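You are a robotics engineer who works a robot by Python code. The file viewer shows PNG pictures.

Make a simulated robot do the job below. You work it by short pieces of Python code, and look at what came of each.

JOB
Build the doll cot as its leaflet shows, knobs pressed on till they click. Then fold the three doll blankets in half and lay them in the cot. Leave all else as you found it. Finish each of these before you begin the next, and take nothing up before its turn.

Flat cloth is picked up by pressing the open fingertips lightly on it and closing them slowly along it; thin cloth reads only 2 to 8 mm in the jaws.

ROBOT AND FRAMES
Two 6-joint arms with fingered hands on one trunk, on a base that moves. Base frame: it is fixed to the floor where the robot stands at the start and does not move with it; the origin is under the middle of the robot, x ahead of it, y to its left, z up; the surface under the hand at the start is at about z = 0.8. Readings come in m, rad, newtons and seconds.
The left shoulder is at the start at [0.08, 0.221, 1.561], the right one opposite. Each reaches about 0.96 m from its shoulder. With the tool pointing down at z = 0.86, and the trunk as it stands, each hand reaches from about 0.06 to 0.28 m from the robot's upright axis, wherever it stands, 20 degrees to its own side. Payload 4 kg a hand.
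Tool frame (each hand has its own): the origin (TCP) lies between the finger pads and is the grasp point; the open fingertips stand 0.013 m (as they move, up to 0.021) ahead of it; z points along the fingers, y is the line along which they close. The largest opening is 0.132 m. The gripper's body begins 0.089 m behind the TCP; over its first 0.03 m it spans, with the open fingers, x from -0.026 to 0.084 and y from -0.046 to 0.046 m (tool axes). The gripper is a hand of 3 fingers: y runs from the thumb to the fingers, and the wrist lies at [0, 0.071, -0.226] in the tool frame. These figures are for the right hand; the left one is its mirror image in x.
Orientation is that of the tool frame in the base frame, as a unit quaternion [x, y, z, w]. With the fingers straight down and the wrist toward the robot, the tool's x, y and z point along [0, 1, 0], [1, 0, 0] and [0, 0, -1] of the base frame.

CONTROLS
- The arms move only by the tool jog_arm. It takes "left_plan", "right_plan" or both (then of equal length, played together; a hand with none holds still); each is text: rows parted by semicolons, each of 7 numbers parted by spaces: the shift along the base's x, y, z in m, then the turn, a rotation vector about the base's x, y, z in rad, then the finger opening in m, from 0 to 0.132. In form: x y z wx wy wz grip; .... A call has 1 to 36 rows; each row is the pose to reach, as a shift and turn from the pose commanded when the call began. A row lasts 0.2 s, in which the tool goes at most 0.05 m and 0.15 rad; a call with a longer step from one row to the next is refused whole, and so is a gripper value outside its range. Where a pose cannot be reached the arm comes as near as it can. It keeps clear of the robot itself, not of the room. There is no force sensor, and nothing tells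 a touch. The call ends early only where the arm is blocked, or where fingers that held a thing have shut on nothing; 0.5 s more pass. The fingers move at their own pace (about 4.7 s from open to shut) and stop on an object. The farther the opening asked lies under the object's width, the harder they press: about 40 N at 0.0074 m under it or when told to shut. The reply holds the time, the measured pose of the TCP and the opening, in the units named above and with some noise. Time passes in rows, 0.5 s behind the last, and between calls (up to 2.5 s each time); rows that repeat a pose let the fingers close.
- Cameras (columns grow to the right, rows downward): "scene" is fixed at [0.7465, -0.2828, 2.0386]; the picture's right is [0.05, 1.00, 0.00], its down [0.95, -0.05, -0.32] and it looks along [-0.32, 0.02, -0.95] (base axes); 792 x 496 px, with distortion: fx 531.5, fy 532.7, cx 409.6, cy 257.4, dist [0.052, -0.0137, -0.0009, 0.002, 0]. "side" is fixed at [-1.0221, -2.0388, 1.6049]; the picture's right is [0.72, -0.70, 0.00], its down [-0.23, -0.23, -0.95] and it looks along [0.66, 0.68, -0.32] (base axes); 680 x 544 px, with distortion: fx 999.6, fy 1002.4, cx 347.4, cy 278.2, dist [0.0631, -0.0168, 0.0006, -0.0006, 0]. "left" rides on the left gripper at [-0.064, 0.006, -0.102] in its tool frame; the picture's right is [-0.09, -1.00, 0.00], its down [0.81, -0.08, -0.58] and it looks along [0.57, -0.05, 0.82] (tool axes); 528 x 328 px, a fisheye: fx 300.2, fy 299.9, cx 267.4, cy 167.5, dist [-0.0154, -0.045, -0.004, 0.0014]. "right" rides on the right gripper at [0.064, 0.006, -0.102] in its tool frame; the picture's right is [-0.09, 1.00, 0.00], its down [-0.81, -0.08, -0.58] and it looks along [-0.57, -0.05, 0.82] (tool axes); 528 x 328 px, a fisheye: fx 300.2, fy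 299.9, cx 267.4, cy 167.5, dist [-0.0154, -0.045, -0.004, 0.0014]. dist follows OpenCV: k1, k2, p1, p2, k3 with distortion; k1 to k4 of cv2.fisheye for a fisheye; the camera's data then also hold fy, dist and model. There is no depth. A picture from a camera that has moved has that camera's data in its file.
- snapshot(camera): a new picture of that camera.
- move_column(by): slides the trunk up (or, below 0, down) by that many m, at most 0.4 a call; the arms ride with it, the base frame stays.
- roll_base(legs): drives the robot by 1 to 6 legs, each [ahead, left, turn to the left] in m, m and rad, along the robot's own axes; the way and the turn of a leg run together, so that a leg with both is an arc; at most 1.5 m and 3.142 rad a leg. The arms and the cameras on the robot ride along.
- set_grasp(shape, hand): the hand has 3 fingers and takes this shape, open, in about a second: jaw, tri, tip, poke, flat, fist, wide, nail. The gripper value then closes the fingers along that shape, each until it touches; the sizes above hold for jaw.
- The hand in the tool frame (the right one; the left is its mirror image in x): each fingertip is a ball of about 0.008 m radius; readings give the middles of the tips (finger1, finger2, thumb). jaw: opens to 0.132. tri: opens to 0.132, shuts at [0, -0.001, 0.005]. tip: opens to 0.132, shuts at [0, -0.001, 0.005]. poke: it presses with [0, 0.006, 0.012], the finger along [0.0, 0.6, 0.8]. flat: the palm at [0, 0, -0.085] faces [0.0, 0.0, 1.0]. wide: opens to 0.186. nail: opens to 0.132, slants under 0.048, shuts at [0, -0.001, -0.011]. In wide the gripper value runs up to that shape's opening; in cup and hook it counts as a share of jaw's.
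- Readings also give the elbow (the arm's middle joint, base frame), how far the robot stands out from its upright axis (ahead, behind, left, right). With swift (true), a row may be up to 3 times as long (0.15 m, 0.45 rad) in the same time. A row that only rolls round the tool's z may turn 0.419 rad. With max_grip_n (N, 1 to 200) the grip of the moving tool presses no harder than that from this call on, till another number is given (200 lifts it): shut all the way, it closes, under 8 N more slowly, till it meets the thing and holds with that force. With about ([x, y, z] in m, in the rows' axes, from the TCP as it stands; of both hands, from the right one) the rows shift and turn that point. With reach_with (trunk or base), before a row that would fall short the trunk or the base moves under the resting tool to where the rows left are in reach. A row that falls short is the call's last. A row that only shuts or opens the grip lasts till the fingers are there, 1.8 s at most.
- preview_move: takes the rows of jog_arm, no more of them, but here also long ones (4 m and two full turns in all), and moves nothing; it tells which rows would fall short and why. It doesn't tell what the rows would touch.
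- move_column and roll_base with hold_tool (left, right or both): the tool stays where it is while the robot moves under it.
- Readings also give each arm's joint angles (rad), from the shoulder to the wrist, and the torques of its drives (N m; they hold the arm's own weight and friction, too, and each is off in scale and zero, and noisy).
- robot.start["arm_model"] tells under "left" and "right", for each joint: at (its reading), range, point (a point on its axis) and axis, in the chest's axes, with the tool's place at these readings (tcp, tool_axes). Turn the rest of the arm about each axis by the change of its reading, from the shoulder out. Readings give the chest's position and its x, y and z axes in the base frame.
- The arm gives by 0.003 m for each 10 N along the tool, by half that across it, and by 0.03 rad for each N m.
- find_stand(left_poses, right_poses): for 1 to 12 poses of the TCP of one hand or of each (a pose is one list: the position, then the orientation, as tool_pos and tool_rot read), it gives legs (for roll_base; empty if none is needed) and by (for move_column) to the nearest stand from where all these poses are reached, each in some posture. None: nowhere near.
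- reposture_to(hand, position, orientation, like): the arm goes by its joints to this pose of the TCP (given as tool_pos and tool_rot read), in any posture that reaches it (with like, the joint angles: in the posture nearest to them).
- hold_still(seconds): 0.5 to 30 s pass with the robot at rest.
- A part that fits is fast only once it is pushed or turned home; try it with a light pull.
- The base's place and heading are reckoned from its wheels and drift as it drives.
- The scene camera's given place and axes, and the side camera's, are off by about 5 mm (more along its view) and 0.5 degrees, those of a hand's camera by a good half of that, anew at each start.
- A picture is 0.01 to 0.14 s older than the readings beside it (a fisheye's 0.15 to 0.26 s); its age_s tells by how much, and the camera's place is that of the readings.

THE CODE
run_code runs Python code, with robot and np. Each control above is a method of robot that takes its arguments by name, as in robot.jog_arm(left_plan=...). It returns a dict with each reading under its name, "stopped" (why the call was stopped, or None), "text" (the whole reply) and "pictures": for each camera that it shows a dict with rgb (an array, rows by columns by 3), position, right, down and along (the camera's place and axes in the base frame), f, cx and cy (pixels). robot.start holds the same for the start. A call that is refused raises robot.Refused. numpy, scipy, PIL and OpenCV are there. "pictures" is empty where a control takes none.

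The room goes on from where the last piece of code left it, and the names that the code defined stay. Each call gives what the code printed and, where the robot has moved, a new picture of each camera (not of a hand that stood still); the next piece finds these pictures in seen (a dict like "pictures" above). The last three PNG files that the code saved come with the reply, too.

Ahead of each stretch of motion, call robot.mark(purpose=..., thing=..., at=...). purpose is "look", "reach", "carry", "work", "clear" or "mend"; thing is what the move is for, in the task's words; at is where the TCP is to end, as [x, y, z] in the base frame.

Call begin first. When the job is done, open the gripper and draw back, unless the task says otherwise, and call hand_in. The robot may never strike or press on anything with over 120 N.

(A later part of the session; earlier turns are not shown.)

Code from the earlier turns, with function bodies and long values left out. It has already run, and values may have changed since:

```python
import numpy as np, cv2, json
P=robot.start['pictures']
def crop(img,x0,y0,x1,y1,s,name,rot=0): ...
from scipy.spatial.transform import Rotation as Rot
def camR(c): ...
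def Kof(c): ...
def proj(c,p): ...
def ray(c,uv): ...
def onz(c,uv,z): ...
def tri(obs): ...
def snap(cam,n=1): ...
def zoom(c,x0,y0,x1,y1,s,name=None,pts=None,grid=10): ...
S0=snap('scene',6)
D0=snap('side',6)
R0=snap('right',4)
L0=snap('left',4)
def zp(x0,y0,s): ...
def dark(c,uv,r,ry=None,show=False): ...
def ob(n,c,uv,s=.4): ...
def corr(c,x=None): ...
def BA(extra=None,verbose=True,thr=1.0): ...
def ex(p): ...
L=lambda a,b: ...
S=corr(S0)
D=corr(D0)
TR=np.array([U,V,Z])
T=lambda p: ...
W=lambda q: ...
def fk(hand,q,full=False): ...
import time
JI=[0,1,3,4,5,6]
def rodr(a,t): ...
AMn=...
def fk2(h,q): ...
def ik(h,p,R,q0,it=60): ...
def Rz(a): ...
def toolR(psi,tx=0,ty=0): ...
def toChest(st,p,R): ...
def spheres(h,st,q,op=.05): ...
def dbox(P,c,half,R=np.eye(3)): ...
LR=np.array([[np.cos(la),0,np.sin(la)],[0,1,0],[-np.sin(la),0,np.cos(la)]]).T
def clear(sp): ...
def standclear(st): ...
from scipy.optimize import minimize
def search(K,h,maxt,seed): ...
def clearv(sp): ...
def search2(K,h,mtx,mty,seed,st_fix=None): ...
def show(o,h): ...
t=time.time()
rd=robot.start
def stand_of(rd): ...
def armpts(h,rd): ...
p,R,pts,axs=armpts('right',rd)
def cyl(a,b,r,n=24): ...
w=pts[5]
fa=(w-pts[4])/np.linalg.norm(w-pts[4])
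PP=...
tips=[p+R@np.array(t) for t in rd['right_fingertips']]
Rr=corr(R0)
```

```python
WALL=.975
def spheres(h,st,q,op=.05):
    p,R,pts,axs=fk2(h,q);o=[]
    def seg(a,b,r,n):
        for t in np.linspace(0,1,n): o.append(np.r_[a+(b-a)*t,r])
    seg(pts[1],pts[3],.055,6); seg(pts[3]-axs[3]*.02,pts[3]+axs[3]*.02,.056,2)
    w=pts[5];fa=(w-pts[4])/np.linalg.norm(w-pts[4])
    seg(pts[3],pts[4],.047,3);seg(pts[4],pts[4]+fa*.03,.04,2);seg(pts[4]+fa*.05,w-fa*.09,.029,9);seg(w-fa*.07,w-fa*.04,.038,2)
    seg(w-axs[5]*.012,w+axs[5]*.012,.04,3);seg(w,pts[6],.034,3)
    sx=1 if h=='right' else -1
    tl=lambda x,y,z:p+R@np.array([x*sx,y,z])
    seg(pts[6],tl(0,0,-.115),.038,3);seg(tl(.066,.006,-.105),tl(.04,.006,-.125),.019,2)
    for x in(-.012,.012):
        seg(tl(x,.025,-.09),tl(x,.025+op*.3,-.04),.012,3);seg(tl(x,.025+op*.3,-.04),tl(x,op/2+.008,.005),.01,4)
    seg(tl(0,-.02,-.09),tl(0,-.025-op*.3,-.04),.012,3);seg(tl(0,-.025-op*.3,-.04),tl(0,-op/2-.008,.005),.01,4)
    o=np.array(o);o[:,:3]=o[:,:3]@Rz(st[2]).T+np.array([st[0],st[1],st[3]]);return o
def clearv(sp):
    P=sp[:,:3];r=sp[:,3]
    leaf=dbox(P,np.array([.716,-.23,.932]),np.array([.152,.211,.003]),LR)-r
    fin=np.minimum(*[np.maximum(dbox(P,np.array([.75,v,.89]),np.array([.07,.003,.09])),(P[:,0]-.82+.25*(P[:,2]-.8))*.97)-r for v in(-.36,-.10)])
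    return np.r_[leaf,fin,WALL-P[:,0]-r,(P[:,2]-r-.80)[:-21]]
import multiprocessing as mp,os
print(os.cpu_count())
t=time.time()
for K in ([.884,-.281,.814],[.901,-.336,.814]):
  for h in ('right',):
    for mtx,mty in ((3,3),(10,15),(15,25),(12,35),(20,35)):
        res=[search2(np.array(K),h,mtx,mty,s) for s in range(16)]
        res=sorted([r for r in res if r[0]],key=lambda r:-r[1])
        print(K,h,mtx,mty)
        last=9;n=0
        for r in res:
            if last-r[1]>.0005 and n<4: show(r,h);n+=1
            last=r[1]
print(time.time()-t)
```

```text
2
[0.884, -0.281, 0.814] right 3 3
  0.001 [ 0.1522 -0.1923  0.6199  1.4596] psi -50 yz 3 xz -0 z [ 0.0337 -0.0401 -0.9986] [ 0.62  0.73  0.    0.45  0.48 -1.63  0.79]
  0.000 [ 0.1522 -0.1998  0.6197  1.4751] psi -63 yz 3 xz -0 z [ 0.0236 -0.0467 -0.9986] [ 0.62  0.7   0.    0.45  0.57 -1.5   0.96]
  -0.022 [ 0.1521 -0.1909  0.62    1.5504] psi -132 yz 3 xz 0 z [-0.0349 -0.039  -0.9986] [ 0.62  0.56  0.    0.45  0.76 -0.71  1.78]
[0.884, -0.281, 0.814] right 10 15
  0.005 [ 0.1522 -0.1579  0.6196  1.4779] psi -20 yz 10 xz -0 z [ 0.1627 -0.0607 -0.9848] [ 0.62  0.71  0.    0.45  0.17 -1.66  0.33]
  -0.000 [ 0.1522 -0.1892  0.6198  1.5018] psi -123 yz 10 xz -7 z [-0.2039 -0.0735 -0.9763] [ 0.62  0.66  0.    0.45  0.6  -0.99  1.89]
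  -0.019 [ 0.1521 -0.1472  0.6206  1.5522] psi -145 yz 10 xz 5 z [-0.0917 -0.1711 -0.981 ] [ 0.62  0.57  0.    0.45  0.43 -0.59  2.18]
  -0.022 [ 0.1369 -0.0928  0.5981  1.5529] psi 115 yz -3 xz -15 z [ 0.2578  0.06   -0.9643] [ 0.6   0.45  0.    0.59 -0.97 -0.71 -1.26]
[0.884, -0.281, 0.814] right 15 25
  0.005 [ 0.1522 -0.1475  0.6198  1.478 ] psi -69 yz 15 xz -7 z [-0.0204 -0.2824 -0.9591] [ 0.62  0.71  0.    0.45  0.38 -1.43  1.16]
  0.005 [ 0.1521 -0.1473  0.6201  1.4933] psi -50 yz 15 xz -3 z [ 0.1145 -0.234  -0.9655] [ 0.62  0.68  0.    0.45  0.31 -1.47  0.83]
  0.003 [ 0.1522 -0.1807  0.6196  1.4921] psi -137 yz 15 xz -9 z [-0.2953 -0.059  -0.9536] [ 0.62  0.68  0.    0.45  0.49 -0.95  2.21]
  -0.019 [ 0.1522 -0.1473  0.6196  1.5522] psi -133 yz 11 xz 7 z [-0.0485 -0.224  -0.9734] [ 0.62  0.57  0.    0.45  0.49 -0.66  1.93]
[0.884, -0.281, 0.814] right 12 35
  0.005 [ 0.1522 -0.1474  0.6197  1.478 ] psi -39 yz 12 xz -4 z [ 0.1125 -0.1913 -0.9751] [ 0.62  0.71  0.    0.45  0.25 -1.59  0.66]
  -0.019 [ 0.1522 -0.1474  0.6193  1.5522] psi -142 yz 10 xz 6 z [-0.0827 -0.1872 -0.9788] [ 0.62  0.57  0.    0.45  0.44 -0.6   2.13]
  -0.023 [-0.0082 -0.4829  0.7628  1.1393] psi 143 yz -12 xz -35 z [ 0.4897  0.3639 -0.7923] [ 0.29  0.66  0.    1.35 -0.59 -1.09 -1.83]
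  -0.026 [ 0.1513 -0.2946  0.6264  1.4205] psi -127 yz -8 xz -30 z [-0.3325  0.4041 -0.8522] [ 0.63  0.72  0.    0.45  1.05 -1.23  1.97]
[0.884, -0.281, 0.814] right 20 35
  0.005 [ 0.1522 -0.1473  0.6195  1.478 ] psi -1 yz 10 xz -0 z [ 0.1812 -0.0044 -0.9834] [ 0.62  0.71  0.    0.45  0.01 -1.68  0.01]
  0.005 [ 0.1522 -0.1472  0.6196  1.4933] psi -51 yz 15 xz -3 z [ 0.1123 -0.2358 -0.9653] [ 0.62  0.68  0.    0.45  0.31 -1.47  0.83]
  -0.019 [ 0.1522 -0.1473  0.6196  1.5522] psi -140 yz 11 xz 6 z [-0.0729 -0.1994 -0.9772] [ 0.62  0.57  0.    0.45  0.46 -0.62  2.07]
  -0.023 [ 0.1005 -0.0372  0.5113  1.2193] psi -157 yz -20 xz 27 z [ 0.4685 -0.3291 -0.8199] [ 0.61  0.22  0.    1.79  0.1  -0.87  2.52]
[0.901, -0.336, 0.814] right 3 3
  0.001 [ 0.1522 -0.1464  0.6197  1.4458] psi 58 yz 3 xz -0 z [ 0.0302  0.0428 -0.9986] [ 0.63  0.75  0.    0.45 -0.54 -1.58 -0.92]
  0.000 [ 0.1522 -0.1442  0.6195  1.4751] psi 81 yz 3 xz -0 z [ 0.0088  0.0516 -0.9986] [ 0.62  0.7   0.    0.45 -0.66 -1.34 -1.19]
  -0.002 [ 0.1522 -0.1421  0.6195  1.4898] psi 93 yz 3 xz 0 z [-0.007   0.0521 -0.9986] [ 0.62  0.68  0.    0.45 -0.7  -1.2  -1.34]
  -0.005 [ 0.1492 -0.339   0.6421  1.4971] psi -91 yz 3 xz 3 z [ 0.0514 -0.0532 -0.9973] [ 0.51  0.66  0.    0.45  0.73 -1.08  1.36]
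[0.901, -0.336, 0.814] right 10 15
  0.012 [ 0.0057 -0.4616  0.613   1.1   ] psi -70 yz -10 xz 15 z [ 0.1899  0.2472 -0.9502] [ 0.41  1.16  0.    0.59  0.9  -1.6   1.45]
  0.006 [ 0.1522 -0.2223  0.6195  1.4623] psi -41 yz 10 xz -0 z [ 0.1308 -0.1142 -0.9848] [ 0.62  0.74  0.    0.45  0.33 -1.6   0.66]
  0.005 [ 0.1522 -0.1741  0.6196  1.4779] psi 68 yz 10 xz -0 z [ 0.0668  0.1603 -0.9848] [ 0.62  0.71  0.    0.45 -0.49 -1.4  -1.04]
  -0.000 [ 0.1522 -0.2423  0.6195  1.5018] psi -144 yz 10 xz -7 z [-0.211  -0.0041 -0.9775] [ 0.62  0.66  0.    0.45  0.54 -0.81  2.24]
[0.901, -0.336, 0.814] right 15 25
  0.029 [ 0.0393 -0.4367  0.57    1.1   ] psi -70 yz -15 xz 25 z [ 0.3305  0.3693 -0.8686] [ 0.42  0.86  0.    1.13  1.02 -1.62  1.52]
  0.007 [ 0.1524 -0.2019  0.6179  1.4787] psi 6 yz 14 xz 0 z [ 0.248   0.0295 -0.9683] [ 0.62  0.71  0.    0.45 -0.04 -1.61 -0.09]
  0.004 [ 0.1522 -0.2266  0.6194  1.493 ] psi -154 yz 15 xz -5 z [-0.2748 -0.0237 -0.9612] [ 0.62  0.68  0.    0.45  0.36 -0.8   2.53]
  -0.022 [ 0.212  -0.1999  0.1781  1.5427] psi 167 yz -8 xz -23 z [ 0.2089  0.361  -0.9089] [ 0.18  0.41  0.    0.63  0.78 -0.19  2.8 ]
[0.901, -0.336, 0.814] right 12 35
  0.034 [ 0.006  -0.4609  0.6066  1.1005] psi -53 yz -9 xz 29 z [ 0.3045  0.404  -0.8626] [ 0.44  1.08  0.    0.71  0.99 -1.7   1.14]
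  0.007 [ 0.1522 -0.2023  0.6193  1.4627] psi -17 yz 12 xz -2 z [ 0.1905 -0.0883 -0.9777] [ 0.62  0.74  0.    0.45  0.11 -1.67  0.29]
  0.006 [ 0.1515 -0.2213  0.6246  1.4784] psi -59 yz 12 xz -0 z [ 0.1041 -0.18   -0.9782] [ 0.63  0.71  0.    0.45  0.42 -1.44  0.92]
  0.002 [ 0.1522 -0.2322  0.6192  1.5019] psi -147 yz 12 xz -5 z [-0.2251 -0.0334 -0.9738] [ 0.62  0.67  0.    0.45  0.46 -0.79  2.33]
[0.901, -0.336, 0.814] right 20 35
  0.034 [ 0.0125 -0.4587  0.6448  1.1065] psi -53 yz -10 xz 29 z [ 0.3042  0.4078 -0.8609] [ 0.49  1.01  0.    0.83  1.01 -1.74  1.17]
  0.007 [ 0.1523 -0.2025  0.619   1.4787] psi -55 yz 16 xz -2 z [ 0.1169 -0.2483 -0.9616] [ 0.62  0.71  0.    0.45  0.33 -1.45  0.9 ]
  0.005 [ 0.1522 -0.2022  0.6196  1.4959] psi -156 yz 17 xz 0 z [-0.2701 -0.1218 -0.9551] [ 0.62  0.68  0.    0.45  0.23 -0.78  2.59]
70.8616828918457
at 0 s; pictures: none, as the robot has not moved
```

```python
def search3(K,mtx,mty,seed,st0=None,fix=False,h='right',q4min=.45):
    rng=np.random.default_rng(seed)
    def un(x):
        q=np.zeros(7);q[JI]=x[4:10];return x[:4],q
    def pose(x):
        st,q=un(x);p,R,_,_=fk2(h,q);Rc=Rz(st[2]);return Rc@p+np.array([st[0],st[1],st[3]]),Rc@R
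    def ineq(x):
        st,q=un(x);p,R=pose(x);sc=standclear(st)
        return np.r_[clearv(spheres(h,st,q))-x[10],sc[0]-.025,sc[1]-.025,np.sin(np.radians(mtx))-R[2,1],np.sin(np.radians(mtx))+R[2,1],np.sin(np.radians(mty))-R[2,0],np.sin(np.radians(mty))+R[2,0],-R[2,2]]
    st=np.array([[.22,-.37,0,1.2],[0,-.46,.6,1.1],[.18,-.36,.3,1.2],[-.07,-.6,1.,1.1]][seed%4]) if st0 is None else np.array(st0,float)
    psi,s=((-30,1),(-150,-1),(0,1),(180,-1),(150,-1))[(seed//4)%5]
    R=toolR(psi+rng.uniform(-15,15));R=R@Rot.from_rotvec([0,np.radians(mty)*s,0]).as_matrix()
    if R[2,0]*s<0: R=toolR(psi)@Rot.from_rotvec([0,-np.radians(mty)*s,0]).as_matrix()
    pc,Rc=toChest(st,K,R);q,e=ik(h,pc,Rc,[0,.8,0,1.,.8,-1.2,1.5 if psi<=0 else -1.5])
    rg=AMn[h]['rg'][JI]+np.array([.08,-.08]);rg[2,0]=q4min
    b=[(-.3,.3),(-1,.5),(-1.5,1.5),(1.05,1.58)]+[tuple(r) for r in rg]+[(-1,1)]
    if fix:
        for i in range(3): b[i]=(st[i]-1e-6,st[i]+1e-6)
    x0=np.clip(np.r_[st,q[JI],-.03],[a for a,_ in b],[a for _,a in b])
    r=minimize(lambda x:-x[10],x0,method='SLSQP',bounds=b,constraints=[dict(type='ineq',fun=ineq),dict(type='eq',fun=lambda x:pose(x)[0]-K)],options=dict(maxiter=80))
    p,R=pose(r.x);st,q=un(r.x)
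    ok=np.linalg.norm(p-K)<1e-3 and ineq(r.x).min()>-1e-3
    return ok,r.x[10],st,q,R
t=time.time()
for K in ([.884,-.281,.816],):
    for mtx,mty in ((5,35),(5,45),(5,60),(12,45),(12,60),(25,60)):
        res=[search3(np.array(K),mtx,mty,s) for s in range(20)]
        res=sorted([r for r in res if r[0]],key=lambda r:-r[1])
        print(K,mtx,mty)
        last=9;n=0
        for r in res:
            if last-r[1]>.0005 and n<4: show(r,h);n+=1
            last=r[1]
print(time.time()-t)
```

```text
[0.884, -0.281, 0.816] 5 35
  0.008 [ 0.23   -0.375  -0.      1.2065] psi -31 yz -5 xz 35 z [ 0.2339  0.5309 -0.8145] [-0.26  0.68  0.    1.15  1.01 -1.89  0.91]
  0.003 [ 0.1472 -0.1799  0.6195  1.455 ] psi -40 yz 5 xz -0 z [ 0.0667 -0.0561 -0.9962] [ 0.62  0.74  0.    0.45  0.38 -1.68  0.64]
  0.002 [ 0.1317 -0.3762  0.0154  1.0801] psi -28 yz -5 xz 35 z [ 0.2067  0.5421 -0.8145] [-0.21  1.19  0.    0.53  0.99 -1.9   0.76]
  0.001 [ 0.23   -0.375  -0.      1.1347] psi -160 yz -4 xz -35 z [-0.1482  0.5581 -0.8165] [-0.29  0.64  0.    1.46  0.53 -1.29 -2.92]
[0.884, -0.281, 0.816] 5 45
  0.026 [ 0.23   -0.375   0.      1.2579] psi -21 yz -5 xz 45 z [ 0.1914  0.6863 -0.7017] [-0.22  0.71  0.    0.88  1.05 -1.87  0.49]
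  0.023 [ 0.23   -0.375   0.      1.2741] psi -154 yz -5 xz -45 z [-0.2596  0.6635 -0.7017] [-0.23  0.6   0.    1.02  0.94 -1.03  2.92]
  0.022 [ 0.0747 -0.4027  0.2504  1.0718] psi -24 yz -5 xz 45 z [ 0.2269  0.6754 -0.7017] [ 0.06  1.21  0.    0.45  1.07 -1.88  0.56]
  0.022 [ 0.23   -0.375   0.      1.1669] psi -162 yz -2 xz -45 z [-0.193   0.6812 -0.7062] [-0.24  0.59  0.    1.37  0.69 -1.18 -2.92]
[0.884, -0.281, 0.816] 5 60
  0.026 [ 0.23   -0.375   0.      1.2947] psi -19 yz -5 xz 46 z [ 0.1853  0.7058 -0.6838] [-0.21  0.74  0.    0.69  1.03 -1.8   0.33]
  0.023 [ 0.23   -0.375   0.      1.2748] psi -154 yz -5 xz -45 z [-0.2586  0.6653 -0.7004] [-0.23  0.6   0.    1.01  0.94 -1.02  2.92]
  0.022 [ 0.0229 -0.4396  0.4665  1.0778] psi -153 yz -5 xz -46 z [-0.2706  0.669  -0.6922] [ 0.27  1.2   0.    0.45  0.95 -1.08  2.92]
  0.020 [ 0.1384 -0.3751  0.0014  1.0691] psi -164 yz -2 xz -47 z [-0.1769  0.7108 -0.6808] [-0.2   0.93  0.    1.02  0.72 -1.17 -2.92]
[0.884, -0.281, 0.816] 12 45
  0.028 [ 0.23   -0.375  -0.      1.2593] psi -28 yz -12 xz 41 z [ 0.1768  0.6665 -0.7243] [-0.21  0.7   0.    0.88  1.13 -1.82  0.66]
  0.027 [ 0.23   -0.375  -0.      1.2297] psi -152 yz -12 xz -42 z [-0.1869  0.6745 -0.7142] [-0.23  0.56  0.    1.21  0.93 -1.06  2.92]
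  0.025 [ 0.0082 -0.4536  0.5344  1.05  ] psi -152 yz -12 xz -43 z [-0.197   0.679  -0.7072] [ 0.34  1.12  0.    0.67  0.95 -1.1   2.92]
  0.022 [ 0.23   -0.375  -0.      1.1669] psi -162 yz -2 xz -45 z [-0.193   0.6812 -0.7062] [-0.24  0.59  0.    1.37  0.69 -1.18 -2.92]
[0.884, -0.281, 0.816] 12 60
  0.028 [ 0.23   -0.375  -0.0002  1.2669] psi -28 yz -12 xz 41 z [ 0.1761  0.6694 -0.7217] [-0.21  0.7   0.    0.85  1.12 -1.81  0.63]
  0.025 [ 0.0121 -0.4491  0.5088  1.05  ] psi -152 yz -12 xz -43 z [-0.197   0.679  -0.7072] [ 0.31  1.12  0.    0.67  0.95 -1.1   2.92]
  0.023 [ 0.23  -0.375  0.     1.169] psi -162 yz -2 xz -46 z [-0.195   0.6894 -0.6977] [-0.24  0.59  0.    1.36  0.7  -1.17 -2.92]
  0.020 [ 0.1099 -0.3856  0.1138  1.0613] psi -164 yz -2 xz -47 z [-0.1765  0.7112 -0.6804] [-0.09  0.95  0.    1.    0.72 -1.17 -2.92]
[0.884, -0.281, 0.816] 25 60
  0.034 [ 0.23   -0.375   0.      1.2695] psi -43 yz -25 xz 31 z [ 0.1345  0.6509 -0.7471] [-0.2   0.68  0.    0.85  1.26 -1.7   0.92]
  0.030 [-0.0335 -0.5073  0.7652  1.05  ] psi -149 yz -25 xz -35 z [-0.0472  0.7114 -0.7012] [ 0.56  1.03  0.    0.8   1.05 -1.01  2.73]
  0.030 [ 0.0802 -0.3982  0.2098  1.0939] psi -149 yz -25 xz -35 z [-0.0528  0.7145 -0.6976] [ 0.02  0.88  0.    0.97  1.06 -1.03  2.73]
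  0.023 [ 0.23  -0.375 -0.     1.169] psi -162 yz -2 xz -46 z [-0.195   0.6894 -0.6977] [-0.24  0.59  0.    1.36  0.7  -1.17 -2.92]
61.38912034034729
at 0 s; pictures: none, as the robot has not moved
```

```python
def ikT(h,st,p,R,q0=None):
    pc,Rc=toChest(st,np.array(p,float),R);best=None
    seeds=[q0] if q0 is not None else [[0,.5,0,1.2,0,-1.5,0],[.5,.5,0,1.2,.7,-1.3,1.5],[.5,.5,0,1.2,-.7,-1.3,-1.5],[-.8,.5,0,1.2,.5,-1.,2.3],[-.8,.5,0,1.2,-.5,-1.,-2.3]]
    for s in seeds:
        q,e=ik(h,pc,Rc,s)
        rg=AMn[h]['rg'];m=np.minimum(q-rg[:,0],rg[:,1]-q)[JI];m[2]=min(m[2],q[3]-.22);m=min(m.min(),abs(q[5])-.1)
        sc=m-(10+e*100 if e>1e-3 else 0)-(1 if q[5]>0 else 0)
        if best is None or sc>best[0]: best=(sc,q,e)
    return best
tasks=[('P1',(.58,-.26,.865),[-30,-60]),('P4',(.58,-.079,.865),[-30,-60]),('P4up',(.58,-.079,.95),[-30,-60]),
('H1',(.249,-.171,.865),[0,-30,-60]),('H2',(.479,-.171,.865),[0,-30,-60]),('H3',(.249,.208,.865),[0,-30,-60]),('H4',(.479,.208,.865),[0,-30,-60]),
('w1',(.698,-.516,.823),[-90]),('w2',(.698,-.566,.823),[-90]),('w2up',(.68,-.566,.95),[-90]),('Wn',(.249,.018,.88),[0]),('Wnup',(.249,.018,.96),[0]),('Wf',(.479,.018,.88),[0]),
('b1',(.368,-.637,.823),[-90]),('b2',(.368,-.687,.823),[-90]),('b2up',(.368,-.687,.95),[-90]),('Br',(.364,-.171,.89),[-90]),('Bl',(.364,.208,.89),[-90]),('Blup',(.364,.208,.96),[-90]),
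('K1',(.591,-.421,.814),[-90,-60]),('K2',(.789,-.662,.814),[-90,-120,-150])]
for st in ([.025,-.215,.315,1.36],[.06,-.18,.315,1.40],[.06,-.15,.315,1.36],[.10,-.15,.1,1.38],[.0,0,.315,1.36]):
    print(st)
    o=[]
    for n,p,ps in tasks:
        b=max([(ikT('right',st,p,toolR(a))+(a,)) for a in ps],key=lambda r:r[0])
        o.append('%s %d:%.2f'%(n,b[3],b[0]))
    print('  '+' | '.join(o))
```

```text
[0.025, -0.215, 0.315, 1.36]
  P1 -60:-11.88 | P4 -60:0.22 | P4up -60:0.05 | H1 -60:0.19 | H2 -60:0.08 | H3 -60:0.62 | H4 -60:0.45 | w1 -90:0.15 | w2 -90:0.13 | w2up -90:-14.81 | Wn 0:-13.10 | Wnup 0:-17.84 | Wf 0:-16.85 | b1 -90:-23.83 | b2 -90:-24.54 | b2up -90:-35.72 | Br -90:0.23 | Bl -90:0.23 | Blup -90:0.19 | K1 -90:0.12 | K2 -150:0.28
[0.06, -0.18, 0.315, 1.4]
  P1 -60:-11.40 | P4 -60:0.24 | P4up -60:0.07 | H1 -30:0.22 | H2 -60:0.12 | H3 -60:0.59 | H4 -60:0.71 | w1 -90:0.16 | w2 -90:0.16 | w2up -90:-14.93 | Wn 0:-10.29 | Wnup 0:-15.31 | Wf 0:-16.18 | b1 -90:-21.99 | b2 -90:-21.94 | b2up -90:-36.28 | Br -90:0.23 | Bl -90:0.20 | Blup -90:0.16 | K1 -90:0.13 | K2 -150:-0.01
[0.06, -0.15, 0.315, 1.36]
  P1 -60:-15.51 | P4 -60:0.11 | P4up -60:-11.68 | H1 -30:0.08 | H2 -60:-10.51 | H3 -60:0.53 | H4 -60:0.58 | w1 -90:0.06 | w2 -90:0.06 | w2up -90:-17.50 | Wn 0:-13.59 | Wnup 0:-18.77 | Wf 0:-20.76 | b1 -90:-26.54 | b2 -90:-25.94 | b2up -90:-38.56 | Br -90:0.09 | Bl -90:0.18 | Blup -90:0.14 | K1 -90:0.00 | K2 -150:0.20
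[0.1, -0.15, 0.1, 1.38]
  P1 -60:-12.88 | P4 -60:0.19 | P4up -60:0.02 | H1 -30:0.16 | H2 -60:0.07 | H3 -60:0.57 | H4 -60:0.68 | w1 -90:0.12 | w2 -90:0.11 | w2up -90:-16.00 | Wn 0:-11.76 | Wnup 0:-16.80 | Wf 0:-17.88 | b1 -90:-24.07 | b2 -90:-23.97 | b2up -90:-37.49 | Br -90:0.17 | Bl -90:0.19 | Blup -90:0.15 | K1 -90:0.08 | K2 -150:0.24
[0.0, 0, 0.315, 1.36]
  P1 -60:-20.22 | P4 -60:-12.98 | P4up -60:-18.04 | H1 -60:-20.90 | H2 -60:-19.55 | H3 -60:0.47 | H4 -60:0.32 | w1 -90:-12.95 | w2 -90:-14.81 | w2up -90:-10.65 | Wn 0:-23.02 | Wnup 0:-29.90 | Wf 0:-30.29 | b1 -90:-18.94 | b2 -90:-14.75 | b2up -90:-27.75 | Br -90:-12.28 | Bl -90:0.39 | Blup -90:0.32 | K1 -90:-10.52 | K2 -150:-21.00
at 0 s; pictures: none, as the robot has not moved
```

```python
PS=[0,-45,-90,-135,45,90,135,180]
tasks=[('P1',(.58,-.26,.865),PS),('P4up',(.58,-.079,.95),PS),
('H1',(.249,-.171,.865),PS),('H2',(.479,-.171,.865),PS),('H3',(.249,.208,.865),PS),('H4',(.479,.208,.865),PS),
('w1',(.698,-.516,.823),[-90,90]),('w2',(.698,-.566,.823),[-90,90]),('w2up',(.66,-.566,.94),[-90,90]),('Wn',(.249,.018,.88),[0,180]),('Wnup',(.249,.018,.94),[0,180]),('Wf',(.479,.018,.88),[0,180]),('Wfup',(.479,.018,.94),[0,180]),
('b1',(.368,-.637,.823),[-90,90]),('b2',(.368,-.687,.823),[-90,90]),('b2up',(.368,-.687,.94),[-90,90]),('Br',(.364,-.171,.89),[-90,90]),('Bl',(.364,.208,.89),[-90,90]),('Blup',(.364,.208,.94),[-90,90])]
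def evalst(st,tasks=tasks,h='right'):
    print(st)
    for n,p,ps in tasks:
        r=[(ikT(h,st,p,toolR(a))+(a,)) for a in ps]
        print('   ',n,' '.join('%d:%.2f'%(b[3],b[0]) for b in r if b[0]>-5))
for st in ([.025,-.215,.315,1.46],[.025,-.215,.315,1.52],[.0,0,.315,1.46]): evalst(st)
```

```text
[0.025, -0.215, 0.315, 1.46]
    P1 -45:0.02 -90:0.46 -135:0.47 90:0.08 135:0.54 180:0.30
    P4up -45:0.10 -90:0.53 -135:0.01 135:0.24 180:0.59
    H1 -45:0.47 -90:0.42 -135:0.43 180:0.41
    H2 -45:0.14 -90:0.62 -135:0.08 135:0.32 180:0.68
    H3 -45:0.65 -90:0.07 -135:0.67 180:0.33
    H4 -135:0.14
    w1 -90:0.43 90:0.62
    w2 -90:0.25 90:0.66
    w2up -90:0.02 90:0.37
    Wn 0:0.11 180:0.34
    Wnup 180:0.21
    Wf 0:0.03 180:0.69
    Wfup 180:0.55
    b1 90:0.70
    b2 90:0.73
    b2up 90:0.45
    Br -90:0.48
    Bl -90:0.32
    Blup -90:0.27
[0.025, -0.215, 0.315, 1.52]
    P1 -45:0.17 -90:0.60 -135:0.55 90:0.23 135:0.68 180:0.37
    P4up -45:0.24 -90:0.67 -135:0.03 90:0.00 135:0.37 180:0.67
    H1 0:0.12 -45:0.60 -90:0.53 -135:0.62 135:0.08 180:0.54
    H2 -45:0.28 -90:0.77 -135:0.12 90:0.05 135:0.46 180:0.77
    H3 -45:0.22 -90:0.12 -135:0.42
    H4 
    w1 90:0.27
    w2 90:0.14
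    w2up -90:0.16 90:0.51
    Wn 0:0.25 180:0.47
    Wnup 0:0.11 180:0.34
    Wf 0:0.23 180:0.83
    Wfup 0:0.03 180:0.69
    b1 -90:0.03 90:0.86
    b2 -90:0.03 90:0.73
    b2up 90:0.61
    Br -90:0.66
    Bl -90:0.42
    Blup -90:0.33
[0.0, 0, 0.315, 1.46]
    P1 -90:0.17 -135:0.64 90:0.37 135:0.65 180:0.10
    P4up -90:0.23 -135:0.47 135:0.41 180:0.13
    H1 -90:0.18 -135:0.29 90:0.07 135:0.32 180:0.20
    H2 -90:0.23 -135:0.64 90:0.18 135:0.65
    H3 0:0.09 -45:0.56 -90:0.24 -135:0.54 180:0.40
    H4 0:0.04 -45:0.39 -90:0.76 90:0.00 135:0.31 180:0.76
    w1 
    w2 
    w2up 90:0.71
    Wn 180:0.42
    Wnup 180:0.25
    Wf 180:0.56
    Wfup 180:0.48
    b1 -90:0.08 90:0.52
    b2 90:0.47
    b2up 90:0.36
    Br -90:0.16 90:0.08
    Bl -90:0.51
    Blup -90:0.45
at 0 s; pictures: none, as the robot has not moved
```

```python
def ana(st,p,psi,h='right'):
    "quick margin: (elbow margin, wrist pitch margin, roll margin)"
    R=toolR(psi);w=np.array(p)+R@np.array([0,.071,-.226]);s=np.array([st[0],st[1],st[3]])+Rz(st[2])@np.array([.0755,-.218 if h=='right' else .2235,0])
    d=w-s;r=np.hypot(d[0],d[1]);Ld=np.linalg.norm(d);a,b=.3768,.3441
    c=(Ld*Ld-a*a-b*b)/(2*a*b)
    if c>=1: return -1-(Ld-a-b)
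    e=np.arccos(c);q4=e+.217
    th=np.arctan2(r,-d[2])+np.arctan2(a*np.sin(e),b+a*np.cos(e))+.112  # forearm axis from straight down
    az=np.arctan2(d[1],d[0]);f=np.array([np.sin(th)*np.cos(az),np.sin(th)*np.sin(az),-np.cos(th)])
    ax=R@np.array([0,-.644,.765]);q6=np.arccos(f@ax)
    rel=(np.radians(psi)-az+np.pi)%(2*np.pi)-np.pi
    yaw=(az-st[2]+np.pi)%(2*np.pi)-np.pi
    return min(e*.6,2.007-q6,(2.95-abs(rel)),2.565-q4,1.8-abs(yaw),(r-.12)*4)
ZS=np.arange(1.34,1.586,.02)
def grp(st3,items): # one chest height for the group
    m=[min(ana(list(st3)+[z],p,a) for p,a in items) for z in ZS];i=int(np.argmax(m));return m[i],ZS[i]
def score(st3,pr=False):
    o={}
    for hn,hp in (('H1',(.249,-.171)),('H2',(.479,-.171)),('H3',(.249,.208)),('H4',(.479,.208))):
        o[hn]=max(grp(st3,[((.58,-.17,.865),a),((.58,-.17,.94),a),(hp+(.865,),b),(hp+(.91,),b)])+(a,b) for a in(-90,-120) for b in (-30,-60,-90,-120))
    o['w']=max(grp(st3,[((.698,-.516,.823),a),((.698,-.566,.823),a),((.65,-.566,.92),a),((.249,.018,.88),a+90),((.249,.018,.93),a+90),((.479,.018,.88),a+90),((.479,.018,.93),a+90)])+(a,) for a in(-90,90))
    for a in (-90,90):
        o['bp%d'%a]=grp(st3,[((.368,-.637,.823),a),((.368,-.687,.823),a),((.368,-.687,.845),a)])
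        o['br%d'%a]=grp(st3,[((.364,-.171,.89),a),((.364,-.171,.93),a)])
        o['bl%d'%a]=grp(st3,[((.364,.208,.89),a),((.364,.208,.93),a)])
    b=max(min(o[k+str(a)][0] for k in('bp','br','bl')) for a in(-90,90))
    if pr: print(st3,{k:tuple(np.round(v,2).tolist()) for k,v in o.items()})
    return min(b,o['w'][0],*[o[k][0] for k in('H1','H2','H3','H4')])
res=[]
for su in np.arange(.08,.26,.03):
    row=[]
    for sv in np.arange(-.46,-.17,.03):
        row.append(score((su-.1394,sv+.1839,.315)))
    print('%.2f'%su,np.round(row,2))
print(np.arange(-.46,-.17,.03))
```

```text
0.08 [-1.03 -1.    0.17  0.18  0.13  0.13  0.09 -1.   -1.02 -1.03]
0.11 [-1.01  0.01  0.22  0.22  0.18  0.18  0.09  0.04  0.02 -1.  ]
0.14 [-1.    0.17  0.18  0.2   0.18  0.13  0.1   0.07  0.05 -0.01]
0.17 [ 0.12  0.13  0.14  0.16  0.19  0.17  0.14  0.04  0.01 -0.05]
0.20 [ 0.08  0.09  0.1   0.12  0.14  0.13  0.05 -0.   -0.03 -0.09]
0.23 [ 0.03  0.04  0.05  0.07  0.08  0.04 -0.04 -0.11 -0.15 -0.15]
[-0.46 -0.43 -0.4  -0.37 -0.34 -0.31 -0.28 -0.25 -0.22 -0.19]
at 0 s; pictures: none, as the robot has not moved
```

```python
for su,sv in((.11,-.38),(.125,-.37),(.14,-.37)): score((su-.1394,sv+.1839,.315),True)
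def Rq(q): return Rot.from_quat(q).as_matrix()
RD=dict(robot.start)
def cur(h): return np.array(RD[h+'_tool_pos']),Rq(RD[h+'_tool_rot'])
def rowstr(rows): return '; '.join(' '.join('%.5f'%x for x in r) for r in rows)
stA=np.array([.12-.1394,-.375+.1839,.315])
def emu(st,p,R):
    pc,Rc=toChest(st,np.array(p),R);cp,cR=stand_of(RD);return cp+cR@pc,cR@Rc
for n,z,seq in (('H3',1.46,[((.45,-.2,.95),-70),((.249,.208,.9),-50),((.249,.208,.865),-50)]),('Bl',1.44,[((.45,-.2,.95),-90),((.364,.208,.93),-90),((.364,.208,.89),-90)]),('Wn',1.52,[((.45,-.2,.95),-45),((.249,.018,.93),0),((.249,.018,.88),0)]),('H1',1.46,[((.45,-.2,.95),-70),((.249,-.171,.865),-60)])):
    p0,R0_=cur('right');rows=[]
    for p,a in seq:
        pp,RR=emu(list(stA)+[z],p,toolR(a));rows.append(np.r_[pp-p0,Rot.from_matrix(RR@R0_.T).as_rotvec(),.05])
    print(n,robot.preview_move(right_plan=rowstr(rows))['text'])
```

```text
(-0.029399999999999996, -0.1961, 0.315) {'H1': (0.43, 1.5, -90.0, -60.0), 'H2': (0.53, 1.52, -90.0, -90.0), 'H3': (0.53, 1.4, -120.0, -60.0), 'H4': (0.39, 1.34, -120.0, -90.0), 'w': (0.22, 1.42, 90.0), 'bp-90': (0.24, 1.58), 'br-90': (0.68, 1.56), 'bl-90': (0.27, 1.34), 'bp90': (0.64, 1.42), 'br90': (-0.03, 1.58), 'bl90': (-1.02, 1.34)}
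(-0.014399999999999996, -0.1861, 0.315) {'H1': (0.36, 1.48, -90.0, -60.0), 'H2': (0.54, 1.5, -120.0, -90.0), 'H3': (0.54, 1.42, -120.0, -60.0), 'H4': (0.41, 1.36, -120.0, -90.0), 'w': (0.24, 1.44, 90.0), 'bp-90': (0.22, 1.58), 'br-90': (0.6, 1.54), 'bl-90': (0.25, 1.34), 'bp90': (0.59, 1.4), 'br90': (-0.04, 1.58), 'bl90': (-1.01, 1.34)}
(0.0006000000000000172, -0.1861, 0.315) {'H1': (0.35, 1.58, -90.0, -30.0), 'H2': (0.57, 1.54, -90.0, -90.0), 'H3': (0.53, 1.42, -120.0, -60.0), 'H4': (0.4, 1.36, -120.0, -90.0), 'w': (0.26, 1.46, 90.0), 'bp-90': (0.2, 1.58), 'br-90': (0.55, 1.54), 'bl-90': (0.22, 1.34), 'bp90': (0.56, 1.4), 'br90': (-0.06, 1.58), 'bl90': (-1.0, 1.34)}
H3 right hand would fall short: row 1, 2, 3 (row 1: joint 5 at its end (1 is at the shoulder); short by 0.427 m and 1.536 rad; another posture of the arm reaches the last pose; with reach_with the robot looks for a place from which the rows are in reach)
right fingertips at the last pose, as now bent (base frame): [[0.419, 0.232, 0.962], [0.397, 0.223, 0.962], [0.352, 0.365, 0.963]]
Bl right hand would fall short: row 1, 2, 3 (row 1: joint 5 at its end (1 is at the shoulder); short by 0.432 m and 1.885 rad; the last pose is in reach with the trunk moved by -0.55 m; with reach_with the robot looks for a place from which the rows are in reach)
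right fingertips at the last pose, as now bent (base frame): [[0.479, 0.186, 1.006], [0.456, 0.193, 1.007], [0.513, 0.331, 1.008]]
Wn right hand would fall short: row 1, 2, 3 (row 1: joint 5 at its end (1 is at the shoulder); short by 0.415 m and 1.1 rad; another posture of the arm reaches the last pose; with reach_with the robot looks for a place from which the rows are in reach)
right fingertips at the last pose, as now bent (base frame): [[0.396, 0.104, 0.917], [0.388, 0.081, 0.917], [0.25, 0.138, 0.918]]
H1 right hand would fall short: row 1, 2 (row 1: joint 5 at its end (1 is at the shoulder); short by 0.427 m and 1.536 rad; another posture of the arm reaches the last pose; with reach_with the robot looks for a place from which the rows are in reach)
right fingertips at the last pose, as now bent (base frame): [[0.29, -0.134, 0.961], [0.267, -0.139, 0.962], [0.247, 0.009, 0.963]]
at 0 s; pictures: scene, side
```

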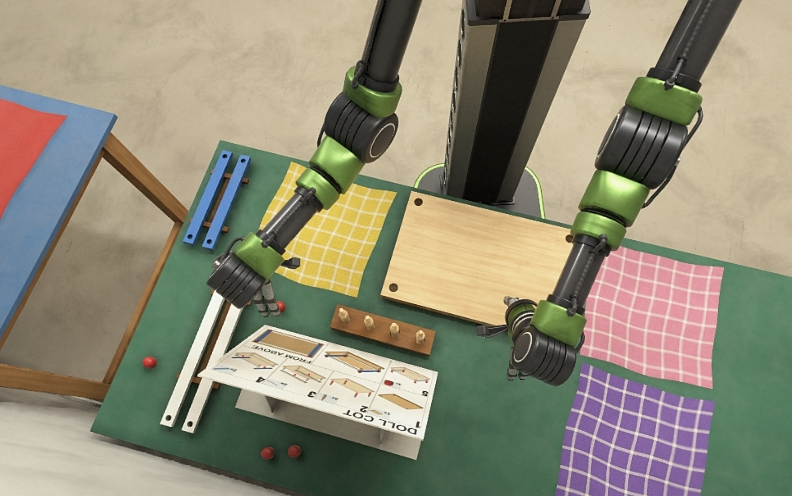

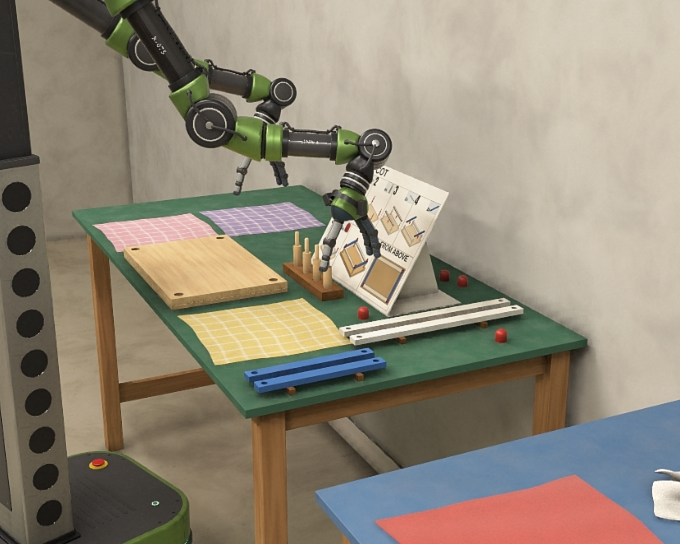

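```python
from scipy.spatial.transform import Slerp
from scipy.ndimage import gaussian_filter1d
EP={0:np.zeros(3)};EPOCH=0     # reckoned frame -> world: turn about (0,0), then shift
def e2w(p,k=None): e=EP[EPOCH if k is None else k];return Rz(e[2])@np.asarray(p)+np.array([e[0],e[1],0])
def w2e(p,k=None): e=EP[EPOCH if k is None else k];return Rz(-e[2])@(np.asarray(p)-np.array([e[0],e[1],0]))
def t2e(p,R=None):
    pe=w2e(W(p));return pe if R is None else (pe,Rz(-EP[EPOCH][2])@TR.T@R)
def e2t(p,R=None):
    pt=T(e2w(p));return pt if R is None else (pt,TR@Rz(EP[EPOCH][2])@R)
def curT(h): return e2t(*cur(h))
def curst():
    cp,cR=stand_of(RD);p,R=e2t(cp,cR);return np.array([p[0],p[1],np.arctan2(R[1,0],R[0,0]),p[2]])
GRIP={'left':.132,'right':.132};LOG=[]
def upd(r,pr=True):
    global RD
    RD={**RD,**r};LOG.append({k:v for k,v in r.items() if k!='pictures'})
    for h in('left','right'):
        if h in (r.get('pictures') or {}): MOUNT[h].append((cur(h)[1].T@(r['pictures'][h]['position']-cur(h)[0]),camR(r['pictures'][h])@cur(h)[1]))
    if r.get('stopped'): print('STOPPED',r['stopped'],r['text'][:400])
    if pr: state()
    return r
MOUNT={h:[(cur(h)[1].T@(P[h]['position']-cur(h)[0]),camR(P[h])@cur(h)[1])] for h in('left','right')}
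def desc(R): return 'psi %.1f xz %.1f yz %.1f'%(np.degrees(np.arctan2(R[1,1],R[0,1])),np.degrees(np.arcsin(R[2,0])),np.degrees(np.arcsin(R[2,1])))
def state():
    print('t',RD['time_s'],'stand',curst())
    for h in('left','right'):
        p,R=curT(h);print(' ',h,p,desc(R),'op',RD[h+'_opening'],'q',np.array(RD[h+'_joint angles'])[JI])
def path(start,wps,v=.042,w=.13,sm=.7,n=None,ramp=1.5):
    "start,wps: (p,R,grip); returns poses per row"
    K=[start]+list(wps);s=[0]
    for a,b in zip(K[:-1],K[1:]):
        s.append(s[-1]+max(np.linalg.norm(np.array(b[0])-a[0])/v,Rot.from_matrix(b[1]@a[1].T).magnitude()/w,1e-3))
    s=np.array(s);ss=np.linspace(0,s[-1],400)
    Pp=np.stack([np.interp(ss,s,[k[0][i] for k in K]) for i in range(3)],1)
    Q=Slerp(s,Rot.from_matrix([k[1] for k in K]))(ss).as_quat()
    for i in range(1,len(Q)):
        if Q[i]@Q[i-1]<0: Q[i]*=-1
    X=np.c_[Pp,Q]
    if sm and len(wps)>1:
        sg=min(sm/s[-1]*400,90);Xe=np.r_[2*X[0]-X[:0:-1],X,2*X[-1]-X[-2::-1]]
        X=gaussian_filter1d(Xe,sg,axis=0)[399:799]
    N=n or max(1,int(np.ceil(s[-1]+ramp)));t=(np.arange(N)+.5)
    vel=np.minimum(1,np.minimum(t,N-t)/max(ramp,.5));u=np.cumsum(vel)/vel.sum()*s[-1]
    out=[]
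    for x in u:
        xx=np.array([np.interp(x,ss,X[:,i]) for i in range(7)]);j=min(np.searchsorted(s,x-1e-9),len(K)-1)
        out.append((xx[:3],Rot.from_quat(xx[3:]).as_matrix(),K[max(j,1)][2]))
    out[-1]=(np.array(K[-1][0],float),K[-1][1],K[-1][2]);return out
def check(h,poses,st=None,q0=None,pr=True):
    st=curst() if st is None else st;q=np.array(RD[h+'_joint angles']) if q0 is None else q0;rg=AMn[h]['rg'];worst=[9,9,0,0];qs=[]
    for p,R,g in poses:
        qn,e=ik(h,*toChest(st,p,R),q);dq=np.abs(qn-q).max();q=qn;qs.append(q)
        m=np.minimum(q-rg[:,0],rg[:,1]-q)[JI];m[2]=min(m[2],q[3]-.22)
        c=clearv(spheres(h,st,q,max(g,.03))).min()
        if m.min()<worst[0]: wj=int(m.argmin())
        worst=[min(worst[0],m.min()),min(worst[1],c),max(worst[2],e),max(worst[3],dq)]
    if pr: print(h,'rows',len(poses),'joint margin %.2f (j%d) clearance %.3f ikerr %.4f maxdq %.2f'%(worst[0],wj+1,*worst[1:]),'end',q[JI].round(2))
    return q
def torows(h,poses,base=None):
    p0,R0_=base if base is not None else curT(h);M=Rz(-EP[EPOCH][2])@TR.T;rows=[];prev=np.zeros(3)
    for p,R,g in poses:
        rv=M@Rot.from_matrix(R@R0_.T).as_rotvec()
        rows.append(np.r_[M@(p-p0),rv,g])
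    return rows
def plan(h,wps,**k): return path(curT(h)+(GRIP[h],),wps,**k)
def run(left=None,right=None,preview=False,base=None,**k):
    n=max(len(x) for x in(left,right) if x);a={}
    for h,x in(('left',left),('right',right)):
        if x: a[h+'_plan']=rowstr(torows(h,list(x)+[x[-1]]*(n-len(x)),(base or {}).get(h)))
    if preview:
        t=robot.preview_move(**a)['text'];print('\n'.join(l for l in t.split('\n') if 'fingertips' not in l));return
    r=robot.jog_arm(**a,**k)
    for h,x in(('left',left),('right',right)):
        if x: GRIP[h]=x[-1][2]
    return upd(r)
def mark(purpose,thing,p): robot.mark(purpose=purpose,thing=thing,at=[round(float(x),4) for x in t2e(p)])
def snap(cam,n=1):
    cs=[robot.snapshot(camera=cam)['pictures'][cam] for i in range(n)];c=dict(cs[0])
    c['rgb']=np.clip(np.mean([x['rgb'] for x in cs],0)+.5,0,255).astype(np.uint8)
    c['position']=np.mean([x['position'] for x in cs],0);R=Rot.from_matrix([camR(x) for x in cs]).mean().as_matrix();c['right'],c['down'],c['along']=R
    c['sd']=np.std([np.r_[x['position'],x['along']] for x in cs],0);c['name']=cam;c['ep']=EPOCH if cam in('left','right') else 0
    return c
print(snap('right',6)['sd'],RD['right_tool_rot'],MOUNT)
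state()
x,y,th=RD['robot x, y, heading'];tgt=W([-.02,-.19,0]);d=Rz(-th)@(tgt-np.array([x,y,0]));print(d)
mark('reach','first post',[.58,-.26,.865])
r=upd(robot.roll_base(legs=[[float(d[0]),float(d[1]),0.]]));EPOCH=1;EP[1]=np.zeros(3)
print(r['text'])
```

```text
[0. 0. 0. 0. 0. 0.] [0.708, 0.706, 0.0, -0.001] {'left': [(array([-0.063 ,  0.0052, -0.1013]), array([[-0.0949, -0.9955, -0.0002],
       [ 0.8148, -0.0775, -0.5746],
       [ 0.5719, -0.0547,  0.8184]]))], 'right': [(array([ 0.0633,  0.0069, -0.1017]), array([[-0.0909,  0.9959,  0.0006],
       [-0.8148, -0.0741, -0.5749],
       [-0.5725, -0.0527,  0.8182]]))]}
t 0.0 stand [ 0.0051 -0.0012  0.3153  1.5613]
  left [0.5581 0.1047 0.9859] psi 17.9 xz 0.2 yz -0.0 op 0.1319 q [-0.489  0.826  0.494  0.328 -1.937  0.508]
  right [ 0.5587 -0.4153  0.9413] psi 17.9 xz 0.1 yz -0.1 op 0.1319 q [ 0.724  0.405  1.093 -0.489 -2.009 -0.817]
[-0.0809 -0.1746  0.    ]
t 2.6 stand [-0.0155 -0.1902  0.3138  1.5613]
  left [ 0.5373 -0.0852  0.9853] psi 17.9 xz 0.1 yz -0.1 op 0.1319 q [-0.489  0.829  0.489  0.326 -1.936  0.506]
  right [ 0.5376 -0.6054  0.9413] psi 17.9 xz 0.1 yz -0.2 op 0.1319 q [ 0.724  0.407  1.089 -0.489 -2.009 -0.817]
time_s: 2.6
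left_tool_pos: [0.4844, -0.2476, 0.9853]
left_tool_rot: [0.708, 0.706, 0.0, -0.001]
left_opening: 0.1319
left_shape: jaw
left_fingertips: [[-0.0124, 0.0745, 0.0051], [0.0114, 0.0734, 0.0053], [0.0004, -0.0749, 0.0038]]
left_joint angles: [-0.489, 0.829, 0.0, 0.489, 0.326, -1.936, 0.506]
left_joint torques: [-1.23, 25.6, -1.24, 7.74, 0.55, -0.44, 0.08]
left_elbow: [0.268, -0.0959, 1.336]
right_tool_pos: [0.3234, -0.7423, 0.9413]
right_tool_rot: [0.708, 0.706, -0.001, -0.002]
right_opening: 0.1319
right_shape: jaw
right_fingertips: [[0.0115, 0.074, 0.005], [-0.0121, 0.0735, 0.0051], [0.0003, -0.0751, 0.0035]]
right_joint angles: [0.724, 0.407, 0.0, 1.089, -0.489, -2.009, -0.817]
right_joint torques: [-0.86, 16.88, -0.62, 6.02, -0.5, -0.46, -0.1]
right_elbow: [0.138, -0.517, 1.232]
trunk travel left (down, up): [-0.814, 0.026]
robot x, y, heading: [-0.0801, -0.1737, 0.002]
stands out: [0.7, 0.29, 0.32, 0.62]
chest position: [-0.0737, -0.176, 1.5613]
chest axes: [[1.0, -0.0015, -0.0033], [0.0015, 1.0, 0.0009], [0.0033, -0.0009, 1.0]]
at 3 s; pictures: scene, right, left, side
```

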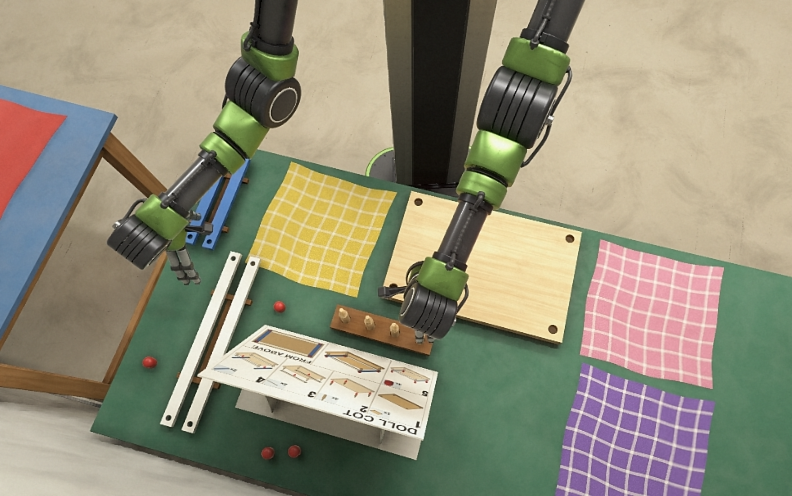

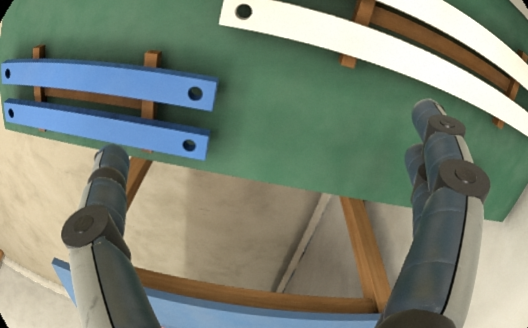

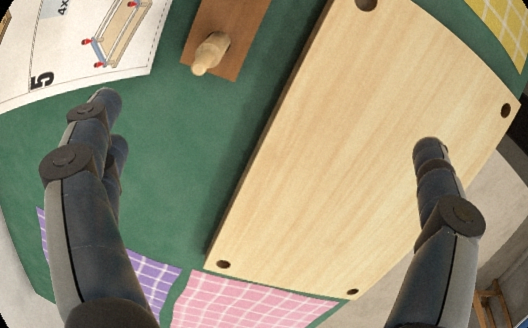

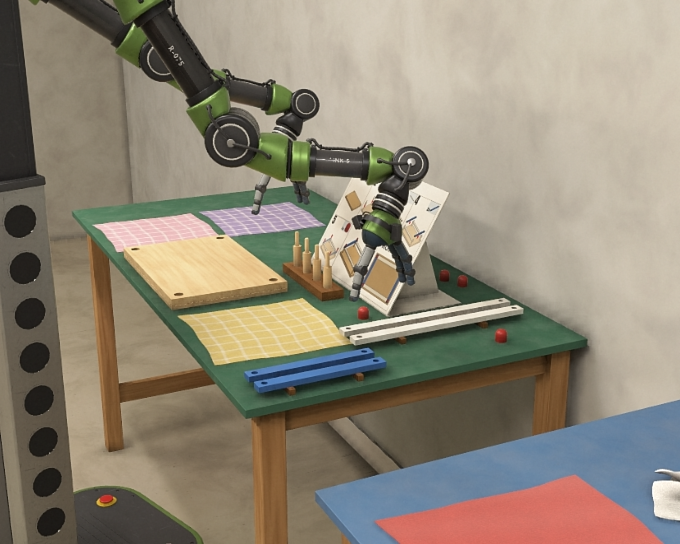

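```python
a=robot.snapshot(camera='right')['pictures']['right'];b=robot.snapshot(camera='right')['pictures']['right']
print(np.abs(a['rgb'].astype(int)-b['rgb']).mean(),a['position'],b['position'],RD['pictures']['right']['position'],[m[0] for m in MOUNT['right']],[m[0] for m in MOUNT['left']])
S1=snap('scene',6);D1=snap('side',6);R1=snap('right',4);L1=snap('left',4)
for c in(S0,D0,R0,L0): c['ep']=0
zoom(R1,0,0,528,200,3,'a.png',grid=20)
zoom(L1,0,0,528,328,3,'b.png',grid=20)
zoom(D1,275,220,350,305,14,'c.png',grid=10)
```

```text
Traceback (most recent call last):
  File "code18", line 3, in <module>
    print(np.abs(a['rgb'].astype(int)-b['rgb']).mean(),a['position'],b['position'],RD['pictures']['right']['position'],[m[0] for m in MOUNT['right']],[m[0] for m in MOUNT['left']])
                                                                                   ~~~~~~~~~~~~~~^^^^^^^^^
KeyError: 'right'
at 3 s; pictures: none, as the robot has not moved
```

```python
print(np.abs(a['rgb'].astype(int)-b['rgb']).mean(),a['position'],b['position'],seen['right']['position'],RD['pictures'].keys())
for h in('left','right'): print(cur(h)[1].T@(seen[h]['position']-cur(h)[0]),camR(seen[h])@cur(h)[1])
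S1=snap('scene',6);D1=snap('side',6);R1=snap('right',4);L1=snap('left',4)
for c in(S0,D0,R0,L0): c['ep']=0
zoom(R1,0,0,528,200,3,'a.png',grid=20)
zoom(L1,0,0,528,328,3,'b.png',grid=20)
zoom(D1,275,220,350,305,14,'c.png',grid=10)
```

```text
1.1727161092633653 [ 0.3308 -0.6794  1.0431] [ 0.3308 -0.6794  1.0431] [ 0.3308 -0.6794  1.0431] dict_keys([])
[-0.0633  0.0052 -0.1013] [[-0.0935 -0.9956 -0.0007]
 [ 0.8139 -0.076  -0.576 ]
 [ 0.5735 -0.0544  0.8175]]
[ 0.0631  0.0068 -0.1017] [[-0.0924  0.9957 -0.0008]
 [-0.8148 -0.076  -0.5747]
 [-0.5723 -0.0524  0.8183]]
at 3 s; pictures: a.png, b.png, c.png
```

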